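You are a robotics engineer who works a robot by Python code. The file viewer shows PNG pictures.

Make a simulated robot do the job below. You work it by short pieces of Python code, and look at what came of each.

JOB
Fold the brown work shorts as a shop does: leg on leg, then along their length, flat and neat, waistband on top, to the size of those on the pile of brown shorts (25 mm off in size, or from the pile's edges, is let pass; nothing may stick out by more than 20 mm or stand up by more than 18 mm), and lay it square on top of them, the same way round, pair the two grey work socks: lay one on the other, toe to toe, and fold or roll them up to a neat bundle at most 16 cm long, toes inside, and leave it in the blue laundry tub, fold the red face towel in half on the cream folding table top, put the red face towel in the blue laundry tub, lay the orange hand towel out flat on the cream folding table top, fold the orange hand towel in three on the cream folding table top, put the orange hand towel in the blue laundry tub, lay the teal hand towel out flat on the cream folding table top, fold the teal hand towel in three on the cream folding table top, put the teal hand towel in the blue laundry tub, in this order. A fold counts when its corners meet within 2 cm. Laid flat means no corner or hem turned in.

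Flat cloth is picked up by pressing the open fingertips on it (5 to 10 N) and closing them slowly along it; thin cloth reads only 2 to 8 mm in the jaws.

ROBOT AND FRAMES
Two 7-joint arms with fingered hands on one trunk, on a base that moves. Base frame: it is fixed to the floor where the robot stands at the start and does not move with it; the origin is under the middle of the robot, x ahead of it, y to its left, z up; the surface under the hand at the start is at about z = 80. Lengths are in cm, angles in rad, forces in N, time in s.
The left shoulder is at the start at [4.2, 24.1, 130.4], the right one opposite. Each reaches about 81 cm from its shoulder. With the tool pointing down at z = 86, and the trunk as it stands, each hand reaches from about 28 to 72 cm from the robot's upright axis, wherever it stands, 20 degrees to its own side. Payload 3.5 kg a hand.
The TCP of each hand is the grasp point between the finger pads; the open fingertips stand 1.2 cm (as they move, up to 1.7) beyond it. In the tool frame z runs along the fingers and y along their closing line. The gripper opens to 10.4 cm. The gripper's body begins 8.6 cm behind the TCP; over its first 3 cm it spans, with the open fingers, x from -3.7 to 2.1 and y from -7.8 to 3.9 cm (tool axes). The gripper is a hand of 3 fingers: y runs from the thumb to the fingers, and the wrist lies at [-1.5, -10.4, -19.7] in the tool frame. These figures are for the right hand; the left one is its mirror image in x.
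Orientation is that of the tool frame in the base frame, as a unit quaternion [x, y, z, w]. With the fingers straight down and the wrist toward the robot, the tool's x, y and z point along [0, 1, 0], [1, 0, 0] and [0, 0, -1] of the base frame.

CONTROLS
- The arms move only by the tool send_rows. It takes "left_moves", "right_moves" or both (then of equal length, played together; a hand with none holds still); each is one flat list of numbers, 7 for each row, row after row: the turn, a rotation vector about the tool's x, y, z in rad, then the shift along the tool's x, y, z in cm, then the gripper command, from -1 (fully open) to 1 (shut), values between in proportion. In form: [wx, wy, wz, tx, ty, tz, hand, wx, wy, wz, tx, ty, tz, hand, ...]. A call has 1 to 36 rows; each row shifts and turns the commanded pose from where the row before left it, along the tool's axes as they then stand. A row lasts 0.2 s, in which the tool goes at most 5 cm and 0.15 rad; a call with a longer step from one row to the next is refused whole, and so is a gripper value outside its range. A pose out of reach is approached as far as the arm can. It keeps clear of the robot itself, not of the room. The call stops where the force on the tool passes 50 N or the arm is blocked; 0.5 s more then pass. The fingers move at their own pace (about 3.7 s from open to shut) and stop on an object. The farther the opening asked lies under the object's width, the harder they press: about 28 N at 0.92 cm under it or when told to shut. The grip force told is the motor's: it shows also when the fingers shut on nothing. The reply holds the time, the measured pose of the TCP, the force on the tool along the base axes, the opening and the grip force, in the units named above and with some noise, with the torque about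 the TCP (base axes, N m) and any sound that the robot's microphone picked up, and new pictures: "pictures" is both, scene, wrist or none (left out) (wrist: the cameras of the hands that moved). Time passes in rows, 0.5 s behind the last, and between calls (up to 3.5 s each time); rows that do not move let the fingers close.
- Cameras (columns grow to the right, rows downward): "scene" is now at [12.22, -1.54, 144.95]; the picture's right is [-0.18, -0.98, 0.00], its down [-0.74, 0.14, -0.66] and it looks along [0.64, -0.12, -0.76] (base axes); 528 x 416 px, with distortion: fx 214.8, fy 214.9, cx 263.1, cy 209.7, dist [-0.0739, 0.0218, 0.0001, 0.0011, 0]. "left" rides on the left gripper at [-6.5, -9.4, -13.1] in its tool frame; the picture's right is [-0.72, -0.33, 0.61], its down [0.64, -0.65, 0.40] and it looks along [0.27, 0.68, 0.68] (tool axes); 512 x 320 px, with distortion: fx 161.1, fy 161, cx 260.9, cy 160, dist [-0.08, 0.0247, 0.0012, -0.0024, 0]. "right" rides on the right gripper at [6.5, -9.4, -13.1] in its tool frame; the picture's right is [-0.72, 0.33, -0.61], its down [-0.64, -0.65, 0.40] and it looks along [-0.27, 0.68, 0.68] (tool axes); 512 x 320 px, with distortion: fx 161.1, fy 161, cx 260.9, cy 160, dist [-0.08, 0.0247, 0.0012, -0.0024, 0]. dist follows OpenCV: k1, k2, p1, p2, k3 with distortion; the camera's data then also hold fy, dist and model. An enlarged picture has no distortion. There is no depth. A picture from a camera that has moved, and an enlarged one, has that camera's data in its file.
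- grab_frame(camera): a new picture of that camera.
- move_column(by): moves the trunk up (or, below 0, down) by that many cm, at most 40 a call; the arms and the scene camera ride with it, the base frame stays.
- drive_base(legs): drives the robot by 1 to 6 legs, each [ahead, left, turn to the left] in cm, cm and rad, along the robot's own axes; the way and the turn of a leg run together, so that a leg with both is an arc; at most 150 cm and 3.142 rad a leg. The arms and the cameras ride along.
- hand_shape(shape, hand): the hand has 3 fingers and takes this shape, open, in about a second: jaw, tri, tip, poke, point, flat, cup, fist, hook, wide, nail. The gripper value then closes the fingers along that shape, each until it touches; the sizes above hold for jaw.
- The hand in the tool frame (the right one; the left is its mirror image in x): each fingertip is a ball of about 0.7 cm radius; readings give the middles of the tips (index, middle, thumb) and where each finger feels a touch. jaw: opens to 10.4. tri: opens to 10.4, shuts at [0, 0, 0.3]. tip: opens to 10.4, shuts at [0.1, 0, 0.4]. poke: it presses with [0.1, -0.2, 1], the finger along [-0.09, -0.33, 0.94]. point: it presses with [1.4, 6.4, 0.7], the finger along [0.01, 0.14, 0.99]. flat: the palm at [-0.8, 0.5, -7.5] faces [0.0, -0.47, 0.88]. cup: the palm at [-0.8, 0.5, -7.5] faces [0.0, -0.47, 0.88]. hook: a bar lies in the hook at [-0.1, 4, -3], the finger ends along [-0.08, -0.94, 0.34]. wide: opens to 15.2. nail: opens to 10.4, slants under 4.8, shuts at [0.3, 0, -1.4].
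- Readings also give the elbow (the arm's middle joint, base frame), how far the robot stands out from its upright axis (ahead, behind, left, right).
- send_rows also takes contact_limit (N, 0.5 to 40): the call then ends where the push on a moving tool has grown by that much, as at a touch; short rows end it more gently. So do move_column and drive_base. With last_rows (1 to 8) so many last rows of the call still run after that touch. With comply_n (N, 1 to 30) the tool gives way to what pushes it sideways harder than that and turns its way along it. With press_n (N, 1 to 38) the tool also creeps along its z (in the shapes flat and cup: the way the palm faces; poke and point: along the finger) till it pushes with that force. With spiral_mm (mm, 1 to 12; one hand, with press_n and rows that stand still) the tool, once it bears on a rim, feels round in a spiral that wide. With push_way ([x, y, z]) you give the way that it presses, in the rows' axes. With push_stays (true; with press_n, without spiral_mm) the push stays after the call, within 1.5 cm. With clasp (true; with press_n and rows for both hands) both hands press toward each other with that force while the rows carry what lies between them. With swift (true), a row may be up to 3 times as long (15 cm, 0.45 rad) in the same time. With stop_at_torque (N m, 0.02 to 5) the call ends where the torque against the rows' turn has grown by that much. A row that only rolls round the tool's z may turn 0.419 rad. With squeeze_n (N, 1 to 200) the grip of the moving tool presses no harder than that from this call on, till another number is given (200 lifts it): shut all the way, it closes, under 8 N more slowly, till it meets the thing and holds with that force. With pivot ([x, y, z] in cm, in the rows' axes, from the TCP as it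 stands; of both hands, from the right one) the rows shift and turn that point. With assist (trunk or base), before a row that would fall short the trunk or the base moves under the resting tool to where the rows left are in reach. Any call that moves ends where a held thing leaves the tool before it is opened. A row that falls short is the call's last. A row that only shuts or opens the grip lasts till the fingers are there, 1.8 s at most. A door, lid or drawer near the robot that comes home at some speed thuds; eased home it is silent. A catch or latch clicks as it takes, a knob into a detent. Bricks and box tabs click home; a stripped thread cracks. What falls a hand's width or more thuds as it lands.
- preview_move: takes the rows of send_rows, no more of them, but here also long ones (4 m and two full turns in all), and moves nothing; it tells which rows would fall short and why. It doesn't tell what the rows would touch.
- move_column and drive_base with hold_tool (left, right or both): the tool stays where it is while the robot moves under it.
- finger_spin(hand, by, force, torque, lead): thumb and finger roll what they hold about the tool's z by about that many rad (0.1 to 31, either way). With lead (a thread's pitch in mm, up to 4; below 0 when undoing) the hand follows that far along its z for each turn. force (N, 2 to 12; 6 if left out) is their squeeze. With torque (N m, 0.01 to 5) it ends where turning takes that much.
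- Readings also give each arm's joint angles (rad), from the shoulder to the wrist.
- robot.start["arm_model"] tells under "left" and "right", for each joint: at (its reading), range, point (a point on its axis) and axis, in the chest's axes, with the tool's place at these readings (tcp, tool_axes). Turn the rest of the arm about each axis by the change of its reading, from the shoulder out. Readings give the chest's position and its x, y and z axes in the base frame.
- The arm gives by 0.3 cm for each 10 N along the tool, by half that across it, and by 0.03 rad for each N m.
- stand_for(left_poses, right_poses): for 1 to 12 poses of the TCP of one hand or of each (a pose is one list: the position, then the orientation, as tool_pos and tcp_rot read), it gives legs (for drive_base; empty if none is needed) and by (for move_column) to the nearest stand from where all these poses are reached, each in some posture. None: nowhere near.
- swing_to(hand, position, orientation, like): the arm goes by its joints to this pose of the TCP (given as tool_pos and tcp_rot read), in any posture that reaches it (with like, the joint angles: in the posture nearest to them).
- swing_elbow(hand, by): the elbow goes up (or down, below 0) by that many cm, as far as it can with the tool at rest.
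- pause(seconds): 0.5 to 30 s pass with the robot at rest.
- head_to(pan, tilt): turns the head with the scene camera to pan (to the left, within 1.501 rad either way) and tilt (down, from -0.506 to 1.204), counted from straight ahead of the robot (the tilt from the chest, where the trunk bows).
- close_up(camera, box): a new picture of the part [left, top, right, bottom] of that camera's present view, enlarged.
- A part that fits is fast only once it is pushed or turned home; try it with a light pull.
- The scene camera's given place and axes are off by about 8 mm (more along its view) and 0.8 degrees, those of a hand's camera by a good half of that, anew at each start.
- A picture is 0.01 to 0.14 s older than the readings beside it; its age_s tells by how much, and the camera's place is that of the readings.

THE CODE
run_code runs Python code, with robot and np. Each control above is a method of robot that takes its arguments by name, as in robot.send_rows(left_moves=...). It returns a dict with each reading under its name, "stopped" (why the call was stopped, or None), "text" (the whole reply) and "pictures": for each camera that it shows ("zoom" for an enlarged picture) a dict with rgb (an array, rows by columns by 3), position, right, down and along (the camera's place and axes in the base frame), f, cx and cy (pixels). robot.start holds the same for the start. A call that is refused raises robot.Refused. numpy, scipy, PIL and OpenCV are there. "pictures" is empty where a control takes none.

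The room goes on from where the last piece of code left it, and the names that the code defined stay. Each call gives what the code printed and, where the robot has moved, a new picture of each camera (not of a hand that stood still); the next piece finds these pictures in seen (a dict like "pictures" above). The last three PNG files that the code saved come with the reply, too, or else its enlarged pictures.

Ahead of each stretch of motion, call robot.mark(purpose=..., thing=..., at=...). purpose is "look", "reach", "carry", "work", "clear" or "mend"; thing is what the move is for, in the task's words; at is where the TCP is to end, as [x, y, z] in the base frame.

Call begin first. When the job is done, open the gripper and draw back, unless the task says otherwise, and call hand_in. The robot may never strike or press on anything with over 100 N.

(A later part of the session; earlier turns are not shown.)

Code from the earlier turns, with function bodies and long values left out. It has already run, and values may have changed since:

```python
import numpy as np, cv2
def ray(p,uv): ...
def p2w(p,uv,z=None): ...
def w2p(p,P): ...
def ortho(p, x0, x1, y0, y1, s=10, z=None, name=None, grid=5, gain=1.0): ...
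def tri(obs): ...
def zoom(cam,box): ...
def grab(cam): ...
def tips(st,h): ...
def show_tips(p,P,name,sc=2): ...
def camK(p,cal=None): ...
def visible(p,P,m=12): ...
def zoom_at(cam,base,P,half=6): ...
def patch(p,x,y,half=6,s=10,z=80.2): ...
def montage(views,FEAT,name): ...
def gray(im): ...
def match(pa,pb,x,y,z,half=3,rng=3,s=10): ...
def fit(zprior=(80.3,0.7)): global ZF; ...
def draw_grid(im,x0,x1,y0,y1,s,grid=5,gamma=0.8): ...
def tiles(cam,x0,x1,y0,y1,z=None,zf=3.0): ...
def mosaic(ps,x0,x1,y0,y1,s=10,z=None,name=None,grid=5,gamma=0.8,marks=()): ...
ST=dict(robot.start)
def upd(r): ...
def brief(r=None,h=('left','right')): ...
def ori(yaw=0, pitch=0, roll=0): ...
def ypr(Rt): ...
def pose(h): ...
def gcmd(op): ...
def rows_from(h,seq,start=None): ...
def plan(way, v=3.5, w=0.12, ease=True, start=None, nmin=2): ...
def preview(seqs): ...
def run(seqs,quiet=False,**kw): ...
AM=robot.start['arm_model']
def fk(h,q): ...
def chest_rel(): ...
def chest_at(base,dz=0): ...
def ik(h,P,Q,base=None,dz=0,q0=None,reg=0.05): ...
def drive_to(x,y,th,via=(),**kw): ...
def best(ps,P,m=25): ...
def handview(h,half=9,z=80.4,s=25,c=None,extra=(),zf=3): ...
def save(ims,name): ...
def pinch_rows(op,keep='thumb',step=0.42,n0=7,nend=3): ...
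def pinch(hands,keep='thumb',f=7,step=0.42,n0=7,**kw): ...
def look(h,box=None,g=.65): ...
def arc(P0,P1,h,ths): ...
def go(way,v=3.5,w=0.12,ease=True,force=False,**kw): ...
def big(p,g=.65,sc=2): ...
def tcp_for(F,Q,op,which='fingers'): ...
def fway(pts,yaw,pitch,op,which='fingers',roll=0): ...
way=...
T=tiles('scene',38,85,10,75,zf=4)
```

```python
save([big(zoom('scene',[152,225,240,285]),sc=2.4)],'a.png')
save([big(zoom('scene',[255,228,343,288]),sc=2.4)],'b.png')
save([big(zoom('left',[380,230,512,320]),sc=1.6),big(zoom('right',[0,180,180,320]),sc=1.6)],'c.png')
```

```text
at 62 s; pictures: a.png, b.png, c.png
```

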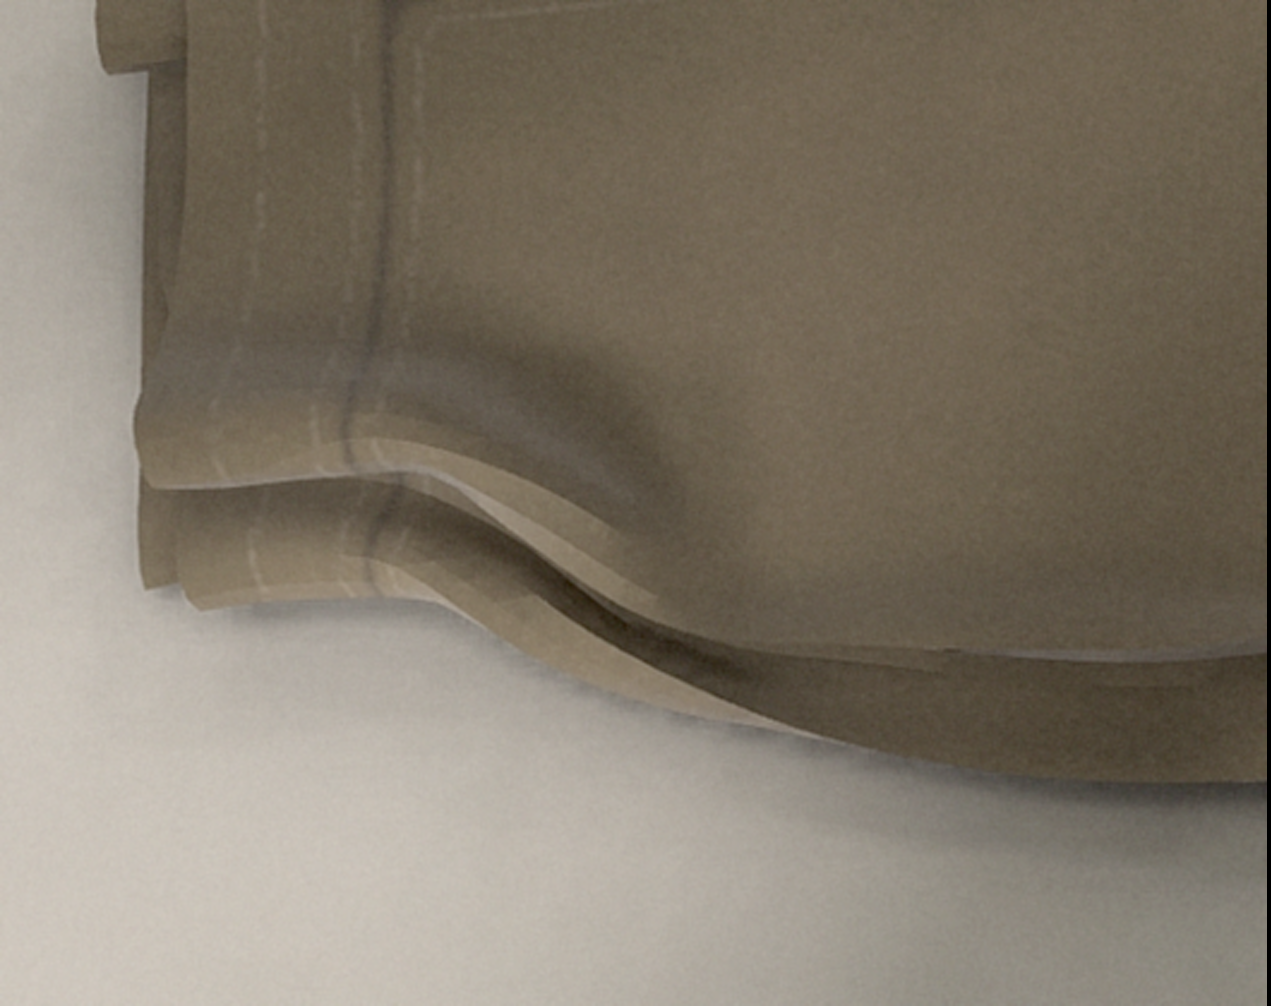

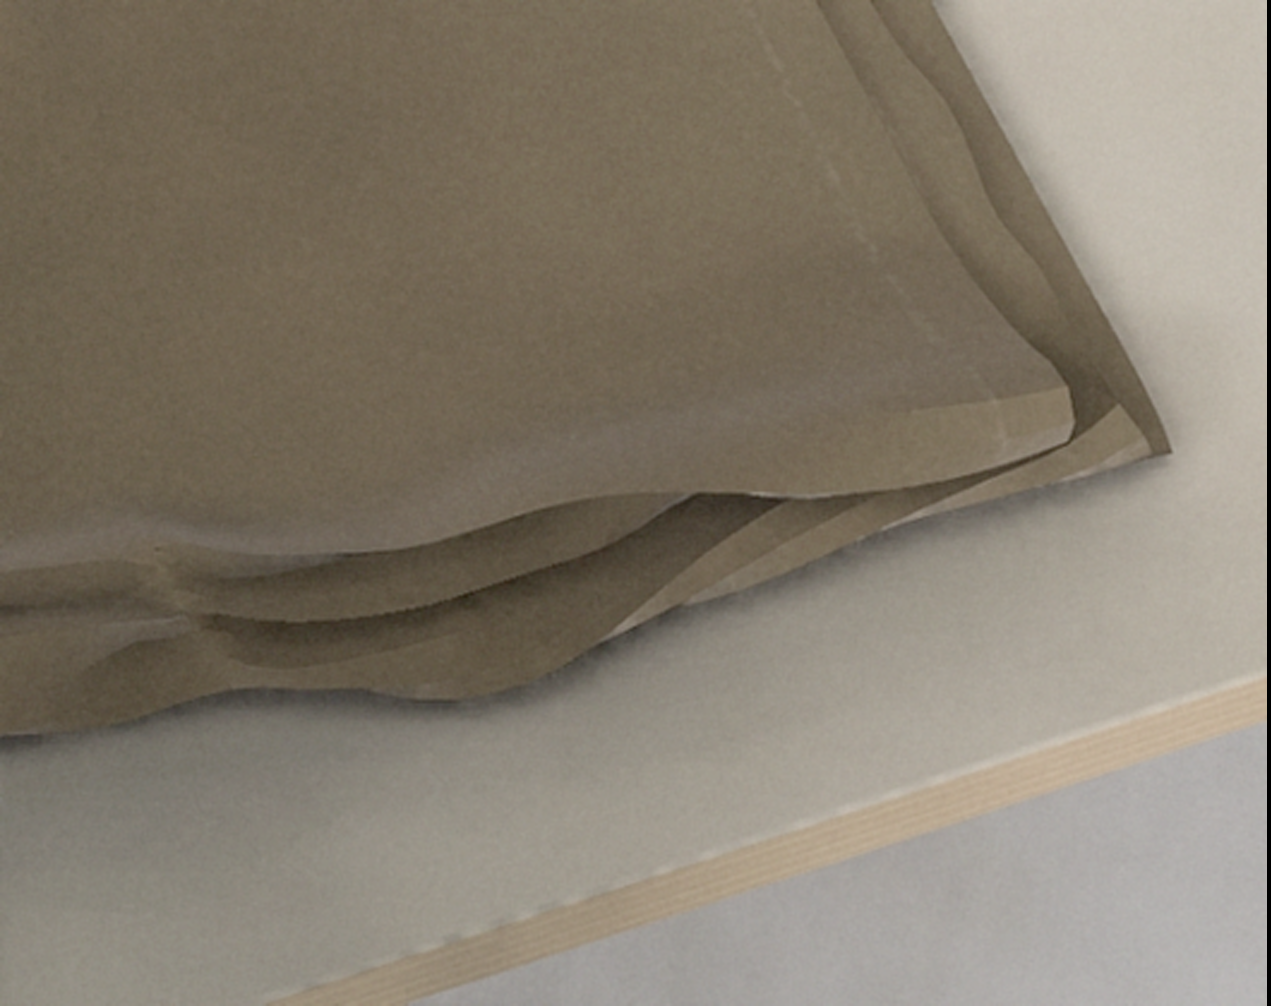

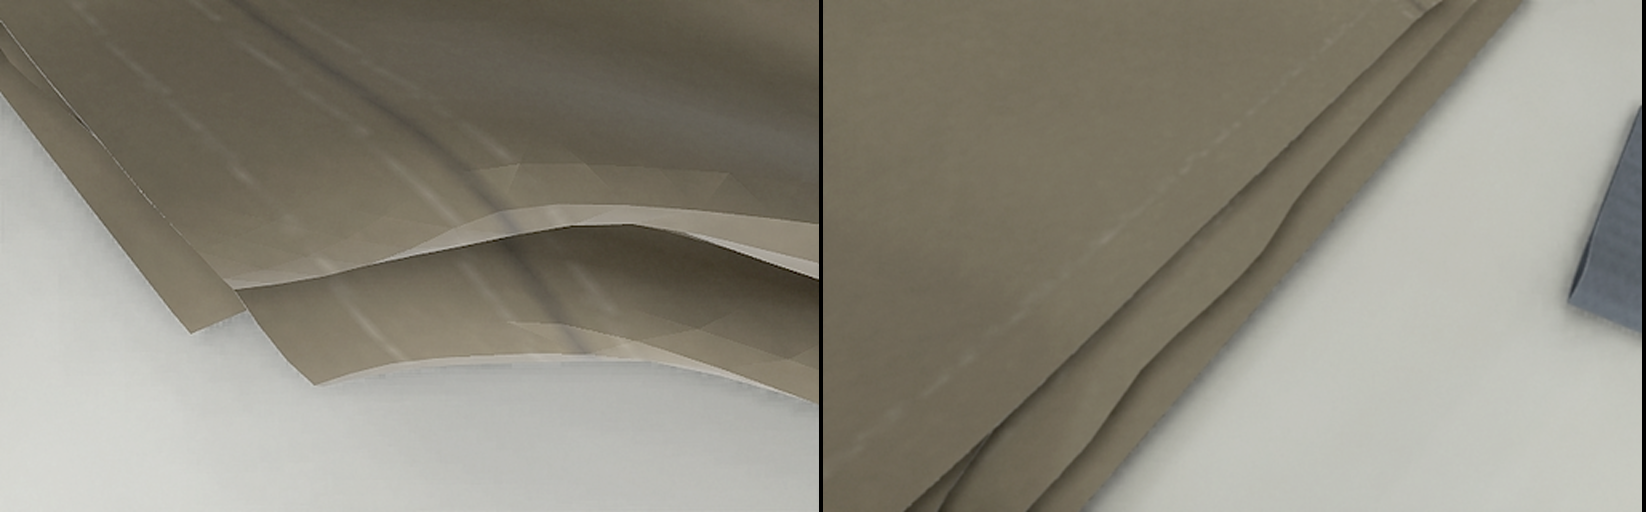

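```python
robot.mark(purpose='mend',thing='brown work shorts',at=[67,28,82.5])
way={'left':fway([(63,58,87)],4,-10,4.5)+fway([(62.3,55.5,83),(62.5,55.5,81.25),(65.5,55.7,81.25),(68.7,55.9,81.25)],4,-16,4.5),
     'right':fway([(60.5,24,87)],4,-10,4.5)+fway([(59,27,83),(59.2,27,81.25),(63.3,27.1,81.25),(67.7,27.3,81.25)],4,-16,4.5)}
sq1={h:w[:3] for h,w in way.items()};sq2={h:w[3:] for h,w in way.items()}
r=go(sq1,v=2.5);r=go(sq2,v=1.0)
T=tiles('scene',38,85,10,75,zf=4)
mosaic(T,36,80,8,78,s=16,z=80.5,name='b.png');
```

```text
t 65.2 stopped: None base [8.91, 43.15, 0.076] chest [13.72, 43.45, 120.44]
  left pos [59.74, 55.2, 82.37] ypr [  3.9 -15.7  -0. ] F [0.1, 0.1, 0.9] open 4.38 grip 0.1 q [ 0.83  0.24 -0.85  1.55  0.4  -1.6   0.8 ] elb [34.1, 74.2, 98.6]
  right pos [56.42, 26.88, 82.41] ypr [  3.9 -15.9  -0. ] F [0.5, -0.3, 1.2] open 4.4 grip 0.1 q [ 0.59  0.56 -0.65  1.91  0.5  -1.62  0.73] elb [32.5, 6.1, 97.6]
  >> left joints allow a turn about the tool's z of: [1.745, -1.396] | right joints allow a turn about the tool's z of: [0.698, -2.618]
t 68.1 stopped: None base [8.91, 43.15, 0.076] chest [13.7, 43.45, 120.49]
  left pos [65.96, 55.69, 82.46] ypr [  4.1 -16.1   0.1] F [-1.5, -0.2, 1.0] open 4.54 grip 0.1 q [ 0.97  0.13 -0.82  1.2   0.44 -1.46  0.68] elb [37.5, 71.4, 101.7]
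  right pos [64.94, 27.11, 82.43] ypr [  4.  -15.9  -0. ] F [0.1, -0.6, 0.5] open 4.48 grip 0.0 q [ 0.8   0.45 -0.68  1.51  0.54 -1.5   0.58] elb [37.6, 9.7, 99.8]
  >> left joints allow a turn about the tool's z of: [1.222, -0.873] | right joints allow a turn about the tool's z of: [1.571, -1.396]
at 68 s; pictures: scene, right, left, b.png
```

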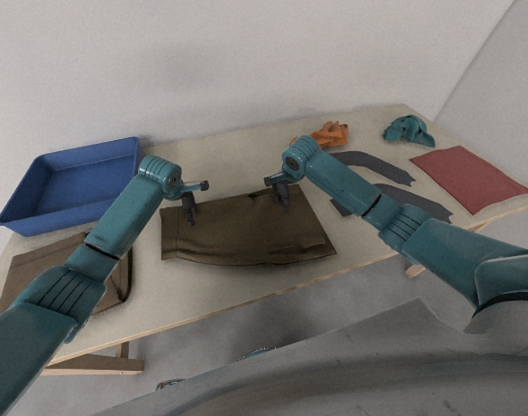

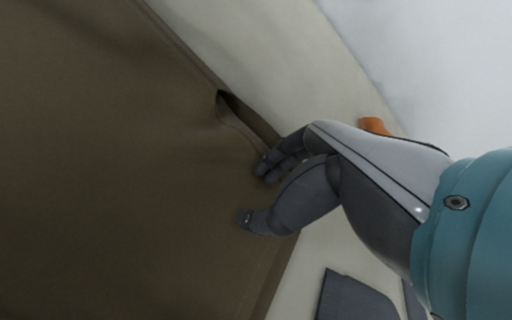

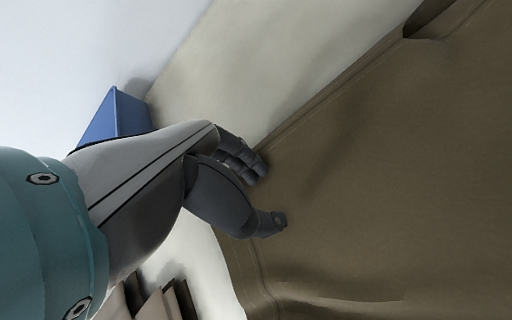

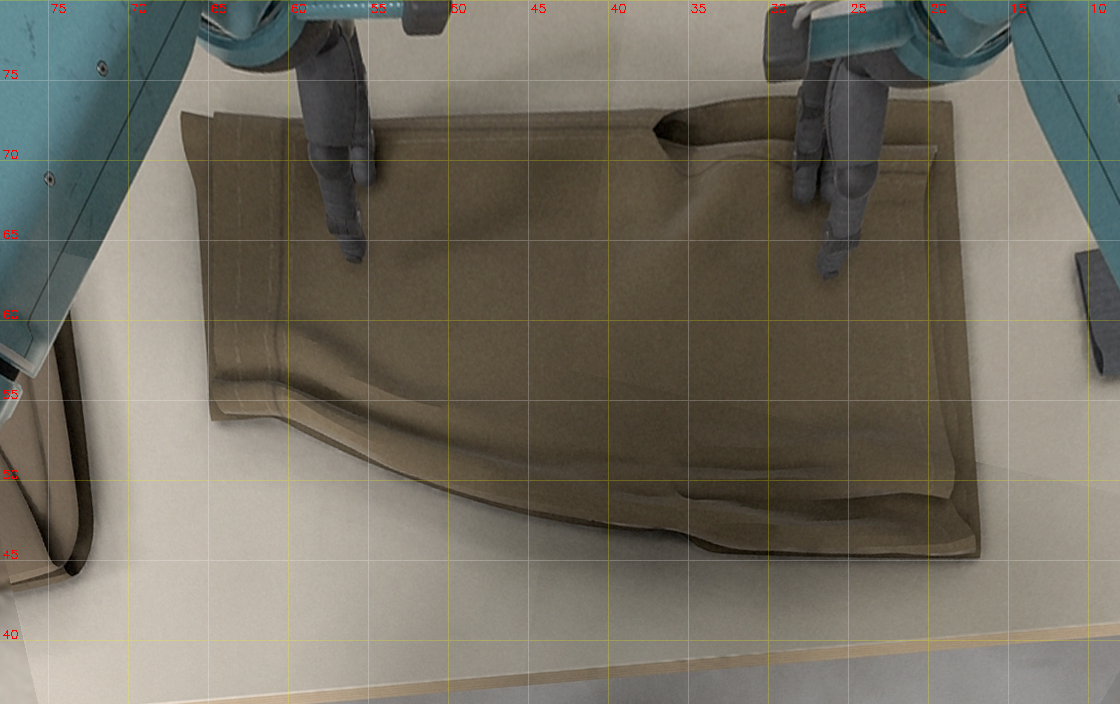

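```python
way={'left':fway([(70.6,56.0,81.25)],4,-16,4.5),'right':fway([(71.1,27.4,81.25)],4,-16,4.5)}
r=go(way,v=0.7)
T=tiles('scene',38,85,10,75,zf=4)
mosaic(T,36,80,8,78,s=16,z=80.5,name='b.png');
```

```text
t 70.2 stopped: None base [8.91, 43.15, 0.076] chest [13.7, 43.46, 120.49]
  left pos [67.86, 55.81, 82.41] ypr [  3.9 -16.1  -0.3] F [0.7, 0.4, 0.3] open 4.56 grip 0.1 q [ 1.02  0.09 -0.81  1.06  0.45 -1.4   0.63] elb [38.6, 70.3, 102.9]
  right pos [68.39, 27.17, 82.36] ypr [  4.  -15.9  -0. ] F [-0.7, -0.6, 0.8] open 4.42 grip 0.1 q [ 0.89  0.38 -0.69  1.32  0.54 -1.44  0.51] elb [39.7, 11.7, 101.1]
  >> left joints allow a turn about the tool's z of: [1.047, -0.873] | right joints allow a turn about the tool's z of: [1.222, -1.222]
at 71 s; pictures: scene, right, left, b.png
```

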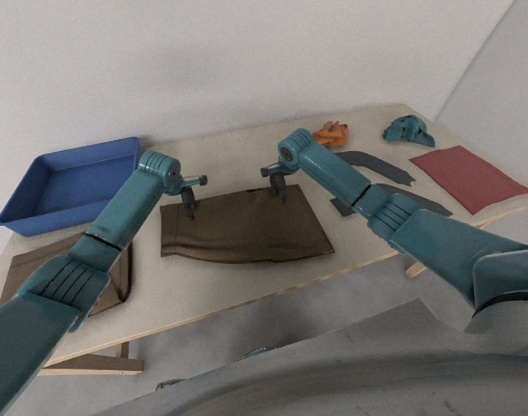

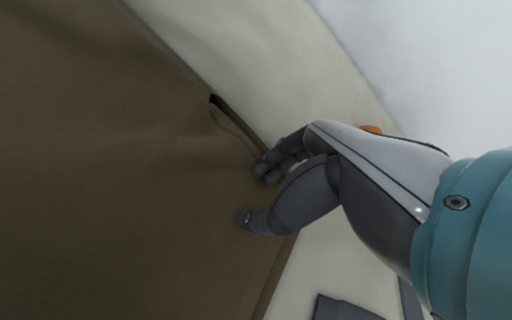

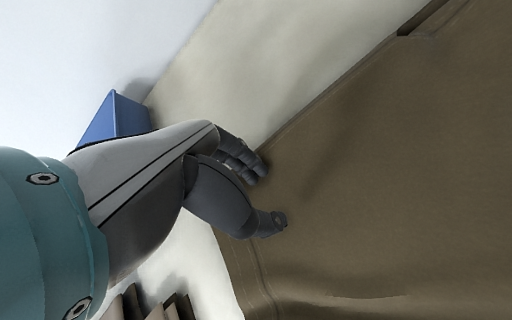

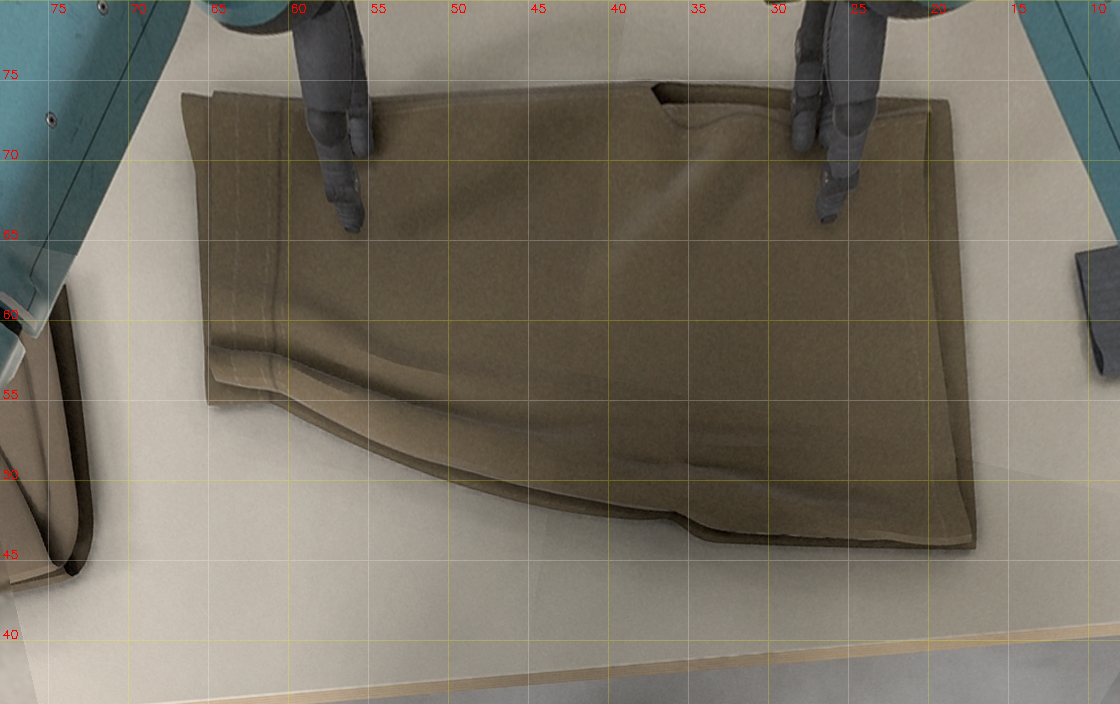

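```python
save([big(zoom('scene',[152,215,240,275]),sc=2.4)],'a.png')
save([big(zoom('left',[200,230,400,320]),sc=2.4)],'c.png')
```

```text
at 71 s; pictures: a.png, c.png
```

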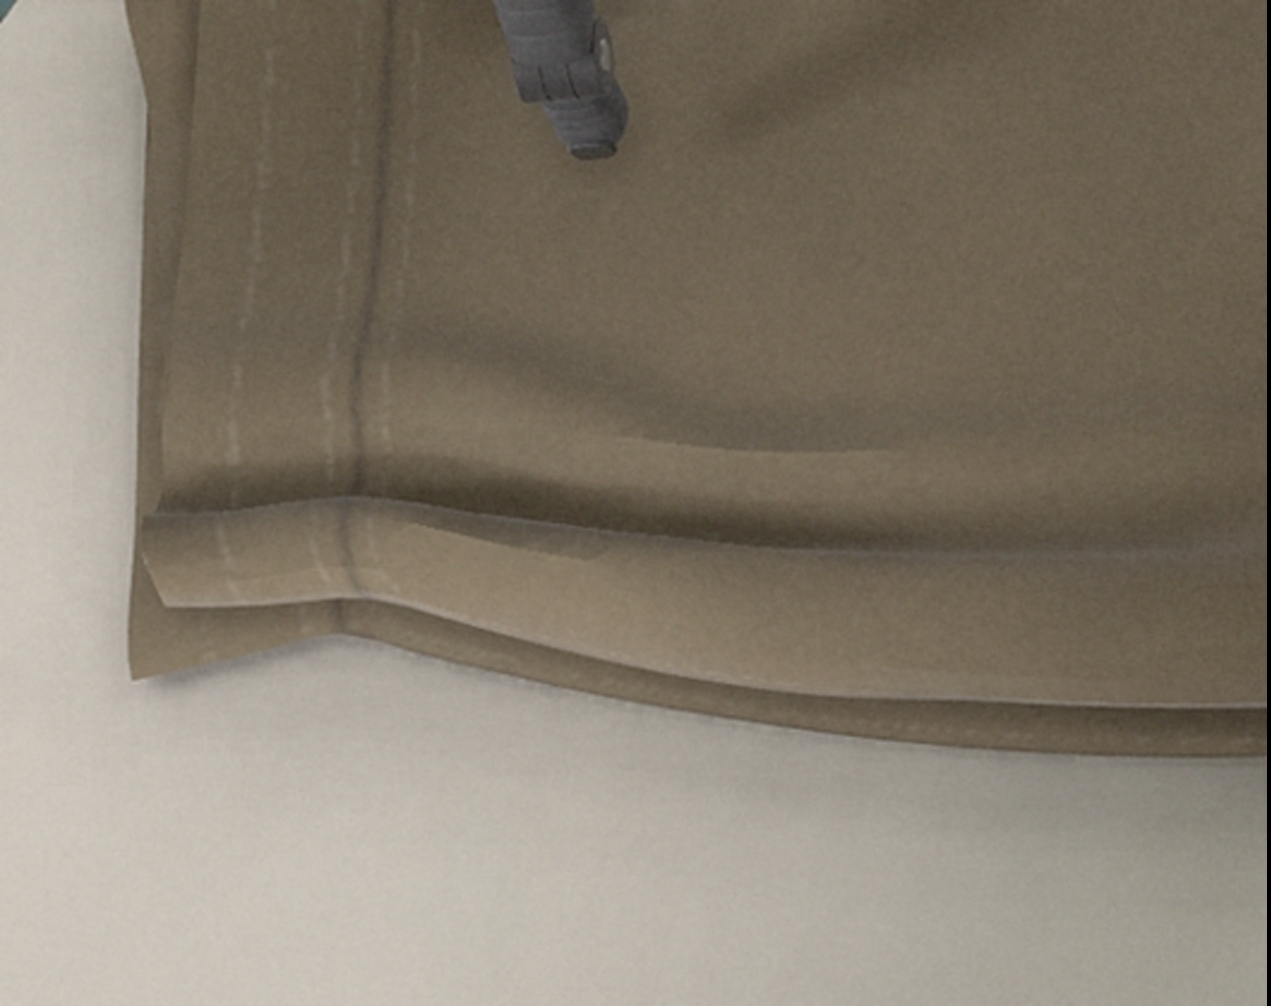

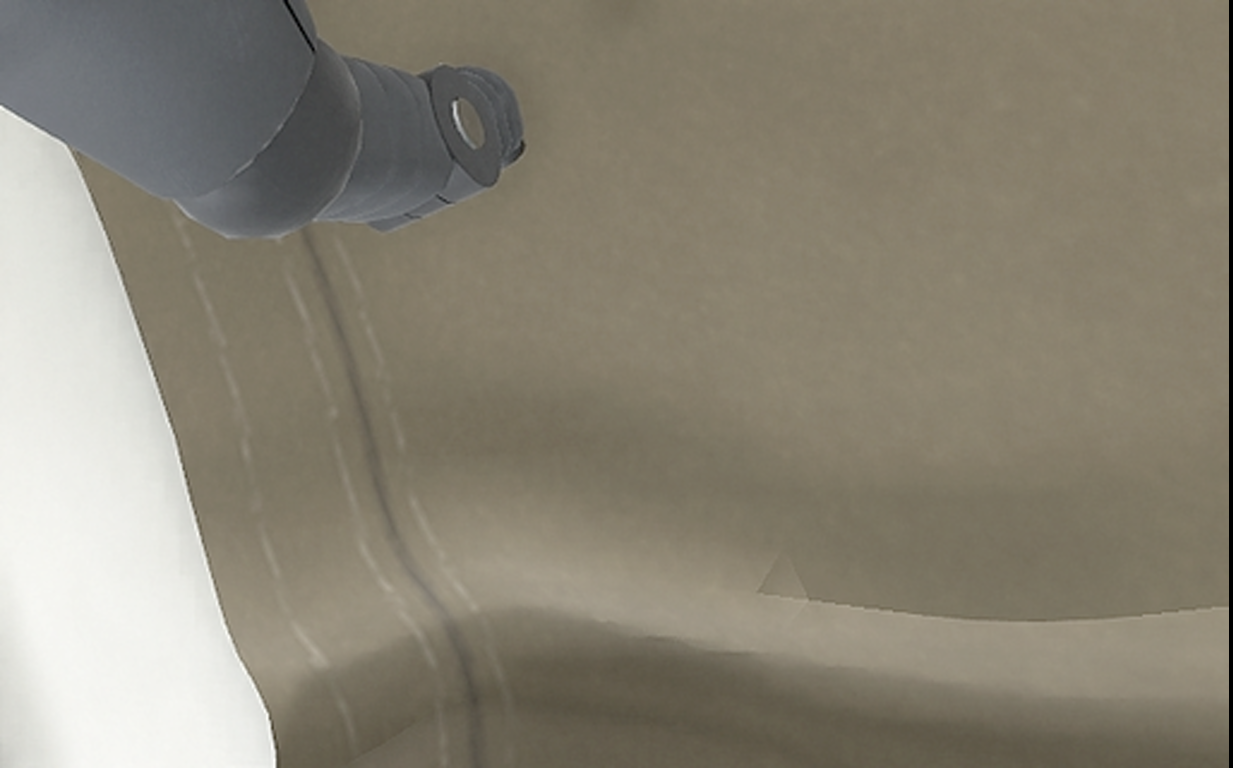

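```python
def margin(h,q):
    lim=np.array(AM[h]['range']);return np.minimum(q-lim[:,0],lim[:,1]-q).min()
def chk(h,poses,base,dz=0,q0=None,show=False):
    worst=0;mm=9;q=q0;ez=999
    for P,Q in poses:
        q,e,pts=ik(h,P,Q,base,dz,q);worst=max(worst,e);mm=min(mm,margin(h,q));ez=min(ez,pts[3][2])
        if show: print('   ',h,np.round(P,1),q,round(e,2),pts[3])
    return round(worst,2),round(mm,2),round(ez,1)
def fold_poses(x0,x1,yaw,p0,p1):
    return [([x0,62,81.5],ori(yaw,p0)),([(x0+x1)/2,42,100],ori(yaw,(p0+p1)/2)),([x1,24,84],ori(yaw,p1))]
for base in [(18,43,.08),(22,43,.08),(24,43,0),(22,46,.2),(22,40,-.1)]:
    for nm,(xl,xr) in {'L far':((71,72.5),(58.5,60)),'R far':((58.5,60),(71,72.5))}.items():
        print(base,nm,chk('left',fold_poses(*xl,-80,7,-15),base),chk('right',fold_poses(*xr,88,-7,25),base))
```

```text
(18, 43, 0.08) L far (np.float64(6.65), np.float64(0.02), np.float64(100.9)) (np.float64(0.0), np.float64(0.25), np.float64(98.9))
(18, 43, 0.08) R far (np.float64(1.07), np.float64(0.02), np.float64(97.8)) (np.float64(1.41), np.float64(0.02), np.float64(103.8))
(22, 43, 0.08) L far (np.float64(4.59), np.float64(0.02), np.float64(97.8)) (np.float64(0.0), np.float64(0.29), np.float64(101.0))
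(22, 43, 0.08) R far (np.float64(0.0), np.float64(0.02), np.float64(98.4)) (np.float64(0.0), np.float64(0.07), np.float64(96.9))
(24, 43, 0) L far (np.float64(1.54), np.float64(0.02), np.float64(98.0)) (np.float64(0.0), np.float64(0.22), np.float64(98.0))
(24, 43, 0) R far (np.float64(0.0), np.float64(0.14), np.float64(100.6)) (np.float64(0.01), np.float64(0.02), np.float64(102.0))
(22, 46, 0.2) L far (np.float64(9.87), np.float64(0.02), np.float64(99.8)) (np.float64(0.0), np.float64(0.15), np.float64(99.8))
(22, 46, 0.2) R far (np.float64(5.37), np.float64(0.02), np.float64(100.0)) (np.float64(0.0), np.float64(0.41), np.float64(101.5))
(22, 40, -0.1) L far (np.float64(0.0), np.float64(0.18), np.float64(102.1)) (np.float64(0.73), np.float64(0.02), np.float64(100.4))
(22, 40, -0.1) R far (np.float64(0.0), np.float64(0.27), np.float64(100.0)) (np.float64(5.5), np.float64(0.02), np.float64(101.4))
at 71 s; pictures: none, as the robot has not moved
```

```python
res=[]
for bx in (20,22,24):
  for by in (38,41,44):
    for th in (-.2,-.1,0):
        base=(bx,by,th)
        a=chk('left',fold_poses(71,72.5,-75,7,-10),base);b=chk('right',fold_poses(58.5,60,82,-7,20),base)
        res.append((max(a[0],b[0]),-min(a[1],b[1]),base,a,b))
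for r_ in sorted(res,key=lambda t:(t[0]>0.05,t[1]))[:8]: print(r_[2],np.array(r_[3]),np.array(r_[4]))
res=[]
for bx in (16,20,24):
  for by in (55,62,69,76):
    for th in (-.5,-.7,-.9):
        base=(bx,by,th)
        a=chk('left',[([72,40,82],ori(-86,12)),([72,32,107],ori(-86,12))],base);b=chk('right',[([52,39,82],ori(-86,12)),([52,31,107],ori(-86,12))],base)
        res.append((max(a[0],b[0]),-min(a[1],b[1]),base,a,b))
for r_ in sorted(res,key=lambda t:(round(t[0],1),t[1]))[:8]: print(r_[2],np.array(r_[3]),np.array(r_[4]))
```

```text
(24, 44, -0.1) [ 0.    0.16 99.6 ] [ 0.    0.15 97.4 ]
(24, 41, 0) [ 0.    0.11 98.7 ] [ 0.    0.16 97.8 ]
(22, 44, -0.1) [  0.    0.1 101.3] [ 0.    0.13 97.6 ]
(24, 44, -0.2) [  0.     0.32 103.8 ] [ 0.    0.05 97.3 ]
(24, 38, 0) [  0.     0.22 100.7 ] [ 0.    0.04 96.  ]
(24, 41, -0.1) [  0.     0.26 102.5 ] [ 0.    0.04 96.6 ]
(22, 38, 0) [  0.     0.17 101.4 ] [ 0.    0.03 96.8 ]
(20, 38, 0) [  0.    0.1 101.1] [  0.     0.02 100.1 ]
(24, 76, -0.5) [  0.     0.18 102.2 ] [ 0.    0.02 90.3 ]
(16, 76, -0.7) [  0.     0.45 101.7 ] [ 0.46  0.02 96.  ]
(20, 76, -0.5) [  0.69   0.04 104.1 ] [ 0.    0.03 91.1 ]
(16, 76, -0.9) [  0.     0.83 100.1 ] [  0.89   0.02 102.  ]
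(20, 76, -0.7) [  0.     0.54 101.1 ] [ 0.9   0.02 93.5 ]
(24, 76, -0.7) [ 0.    0.57 99.6 ] [ 1.15  0.02 91.5 ]
(20, 76, -0.9) [ 0.    0.86 99.8 ] [ 1.7   0.02 96.1 ]
(24, 76, -0.9) [ 0.    0.82 98.8 ] [ 2.01  0.02 93.8 ]
at 71 s; pictures: none, as the robot has not moved
```

```python
robot.mark(purpose='reach',thing='brown work shorts (waistband)',at=[70.6,63.6,81.5])
pl,pr=pose('left')[0],pose('right')[0]
way={'left':[(pl+[0,0,3],ori(2,-12),4.5),([68.5,60,89],ori(-40,0),5.2),([69.5,63.6,88],ori(-82,4),5.8)],
     'right':[(pr+[0,0,3],ori(6,-12),4.5),([62,42,89],ori(45,-4),5.2),([57,62,88],ori(84,-4),5.8)]}
sq=plan(way,v=3.5);preview(sq)
```

```text
preview: every row is in reach
left fingertips at the last pose, as now bent (base frame): [[69.3, 60.6, 87.7], [71.0, 60.9, 87.7], [69.2, 66.6, 87.4]]
right fingertips at the last pose, as now bent (base frame): [[56.7, 65.0, 87.3], [58.4, 64.8, 87.3], [56.7, 59.0, 87.9]]
at 71 s; pictures: scene
```

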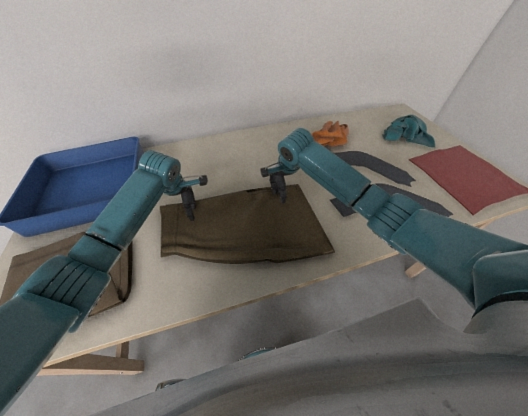

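```python
r=run(sq)
T=tiles('scene',38,85,10,75,zf=4)
mosaic(T,36,80,8,78,s=16,z=80.5,name='b.png');
r=drive_to(23,42,-0.08,hold_tool='both')
save([handview('left',z=80.7,c=[68,63]),handview('right',z=80.7,c=[60,62])],'a.png')
```

```text
t 74.5 stopped: None base [8.91, 43.15, 0.076] chest [13.74, 43.47, 120.51]
  left pos [69.47, 63.6, 87.97] ypr [-82.    4.1  -0.2] F [-0.1, 0.6, -0.1] open 5.62 grip 0.0 q [ 1.28  0.22 -0.7   0.5   1.43 -1.43 -1.46] elb [41.6, 74.5, 110.2]
  right pos [57.0, 62.04, 87.93] ypr [83.9 -4.2  0.4] F [0.1, 0.1, 0.1] open 5.7 grip 0.0 q [ 1.19 -0.16 -1.14  1.02  1.09 -1.16 -0.4 ] elb [43.1, 29.1, 106.9]
  >> left joints allow a turn about the tool's z of: [0.0, -1.222] | right joints allow a turn about the tool's z of: [1.571, -0.349]
legs [[14.107, -1.123, -0.156]]
t 78.1 stopped: None base [23.25, 42.42, -0.078] chest [27.89, 41.63, 120.42]
  left pos [69.54, 63.68, 87.94] ypr [-82.2   4.    0.1] F [-0.3, 0.6, 0.0] open 5.62 grip 0.2 q [ 0.58  0.91 -0.48  1.77  1.57 -1.29 -0.93] elb [44.3, 87.6, 103.7]
  right pos [57.06, 62.09, 87.94] ypr [84.  -4.3  0.4] F [0.5, -0.3, -0.1] open 5.71 grip 0.1 q [ 1.03 -0.26 -1.32  1.42  0.88 -1.25 -0.04] elb [51.5, 26.2, 103.2]
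at 78 s; pictures: scene, right, left, b.png, a.png
```

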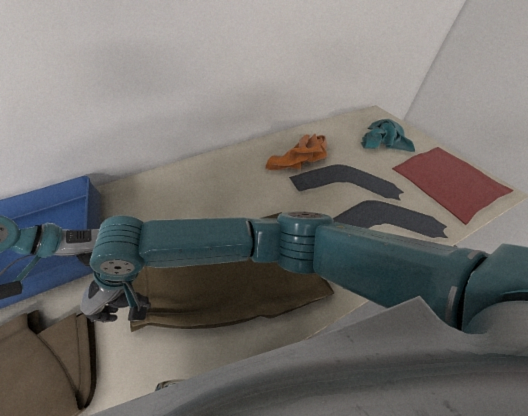

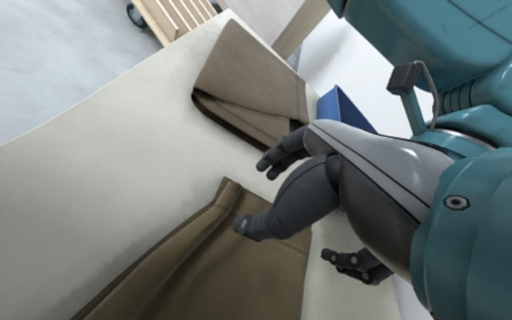

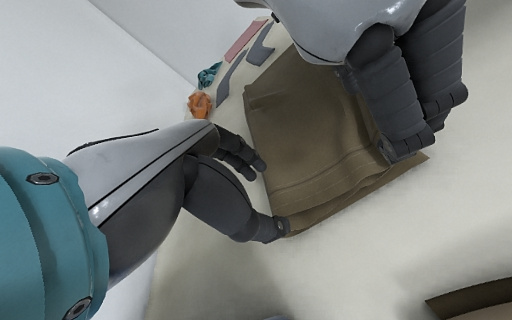

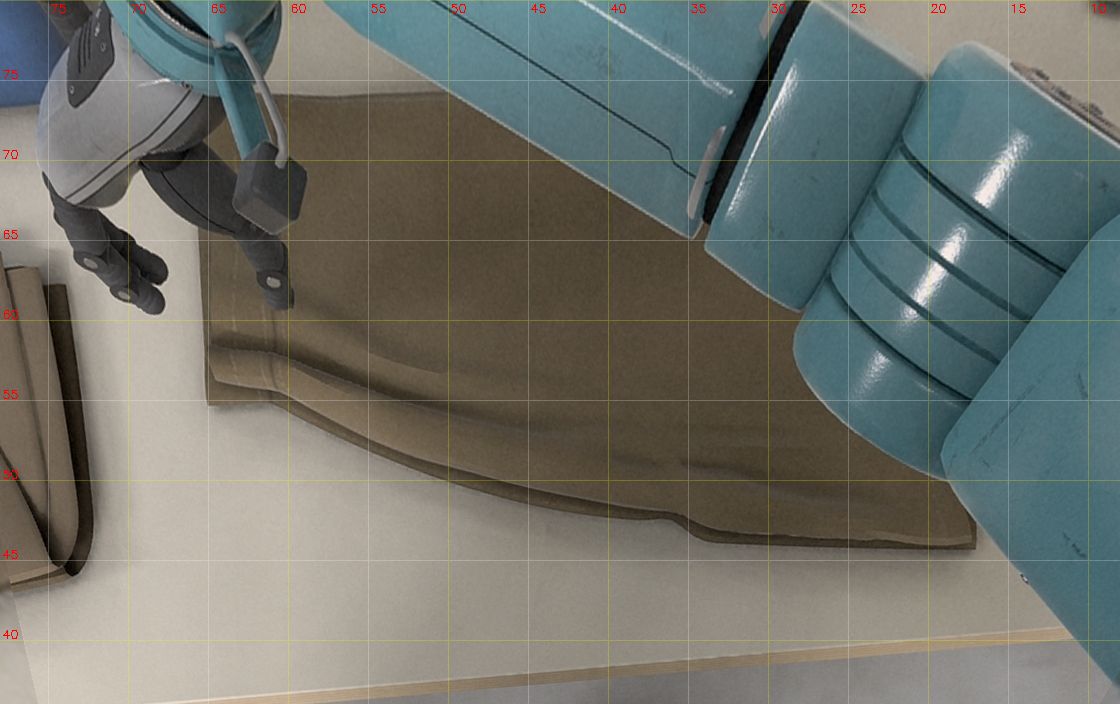

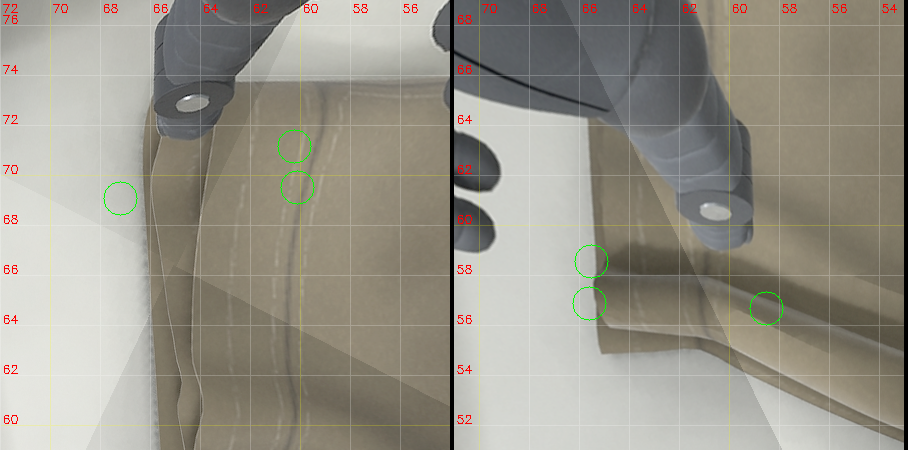

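```python
r=go({'left':[([70.7,63.6,84.5],ori(-86,4),5.8),([70.7,63.6,82.2],ori(-86,4),5.8)],'right':[([58.3,63.0,84.5],ori(87,-4),5.8),([58.3,63.0,82.2],ori(87,-4),5.8)]},v=1.6)
pinch(['left','right'],keep={'left':'fingers','right':'thumb'},f=8)
print(tips(ST,'left'),tips(ST,'right'))
save([look('left'),look('right')],'a.png')
```

```text
t 79.7 stopped: None base [23.26, 42.42, -0.08] chest [27.89, 41.64, 120.43]
  left pos [70.73, 63.59, 82.19] ypr [-85.6   4.1   0.1] F [-0.7, 0.5, 0.1] open 5.62 grip 0.0 q [ 0.58  0.81 -0.53  1.57  1.54 -1.28 -1.14] elb [45.1, 85.3, 101.6]
  right pos [58.29, 63.02, 82.21] ypr [86.9 -4.   0.1] F [0.6, -0.1, 0.3] open 5.71 grip 0.0 q [ 1.11 -0.29 -1.52  1.2   1.04 -0.99 -0.14] elb [52.2, 26.9, 104.6]
  >> left joints allow a turn about the tool's z of: [2.269, -1.222] | right joints allow a turn about the tool's z of: [0.873, -0.349]
t 84.8 stopped: None base [23.26, 42.42, -0.08] chest [27.82, 41.65, 120.44]
  left pos [70.98, 60.63, 81.33] ypr [-85.7   4.2   0.2] F [0.2, 2.5, 8.0] open 1.1 grip 28.3 q [ 0.6   0.75 -0.57  1.57  1.48 -1.25 -1.09] elb [45.9, 83.8, 100.6]
  right pos [58.08, 60.26, 81.36] ypr [86.9 -3.6  0.1] F [1.2, 2.8, 8.7] open 1.23 grip 28.4 q [ 1.09 -0.18 -1.53  1.32  1.02 -0.98 -0.13] elb [52.4, 23.9, 103.5]
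  >> left joints allow a turn about the tool's z of: [2.443, -1.222] | right joints allow a turn about the tool's z of: [1.047, -0.698]
left tips [[-1.01, 1.18, 0.38], [1.09, 1.01, 0.22], [-0.6, -0.42, 0.06]]
right tips [[0.3, 1.21, 0.31], [-1.09, 1.32, 0.28], [0.01, -0.53, 0.0]]
[[70.07 59.35 81.04]
 [72.15 59.69 81.19]
 [70.35 61.   81.24]] [[57.84 61.46 80.98]
 [59.24 61.5  81.  ]
 [58.04 59.73 81.39]]
at 85 s; pictures: scene, right, left, a.png
```

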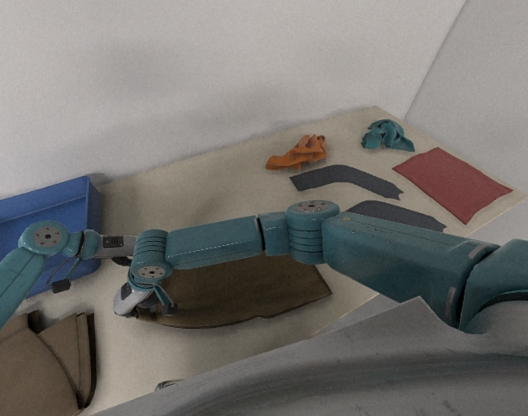

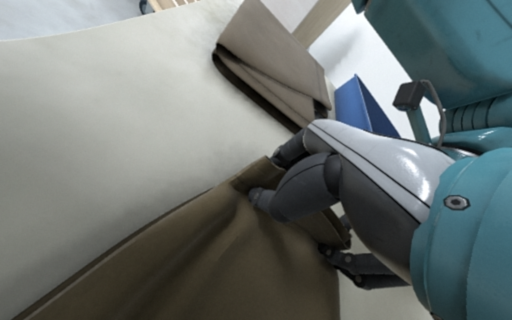

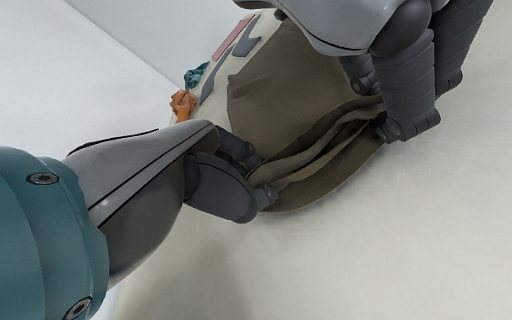

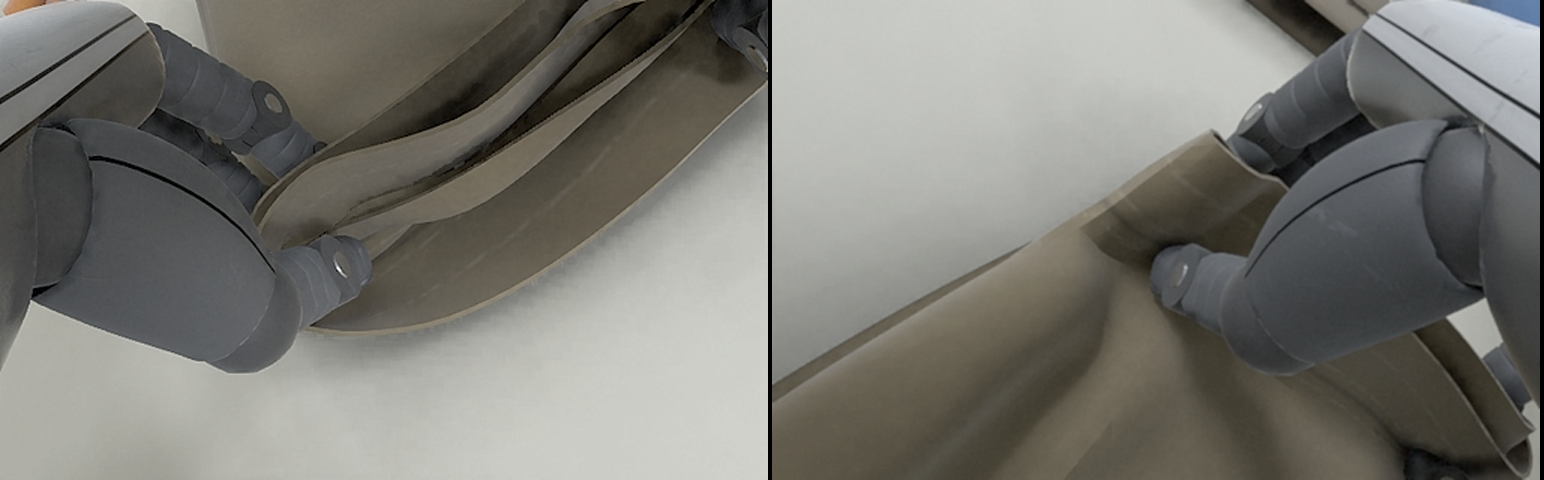

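```python
robot.mark(purpose='work',thing='brown work shorts',at=[72.5,24,85])
T=tiles('scene',44,80,10,70,zf=3);mosaic(T,40,80,8,78,s=12,z=80.5,name='c.png')
r=go({'left':[([71.1,59.3,84],ori(-86,4),0),([71.6,52,91.8],ori(-84,2),0)],'right':[([58.2,58.9,84],ori(87,-2),0),([58.7,51.3,91.8],ori(86,4),0)]},v=1.8)
save([look('left',[170,60,430,260]),look('right',[100,100,400,320])],'a.png')
T=tiles('scene',44,80,10,70,zf=3);mosaic(T,40,80,8,78,s=12,z=80.5,name='b.png');
```

```text
t 87.4 stopped: None base [23.26, 42.42, -0.078] chest [27.87, 41.64, 120.48]
  left pos [71.48, 51.89, 91.38] ypr [-84.5   2.    0. ] F [0.0, 0.7, -0.1] open 0.52 grip 28.1 q [ 0.84  0.62 -0.66  1.76  1.35 -1.4  -0.65] elb [51.3, 80.1, 102.3]
  right pos [58.7, 51.13, 91.46] ypr [86.3  3.4 -0.1] F [0.1, -0.1, -0.5] open 0.72 grip 28.3 q [ 1.24  0.2  -1.42  1.85  1.15 -1.03 -0.01] elb [54.7, 12.1, 107.2]
  >> left joints allow a turn about the tool's z of: [2.618, -1.396] | right joints allow a turn about the tool's z of: [1.571, -1.92]
at 88 s; pictures: scene, right, left, c.png, a.png, b.png
```

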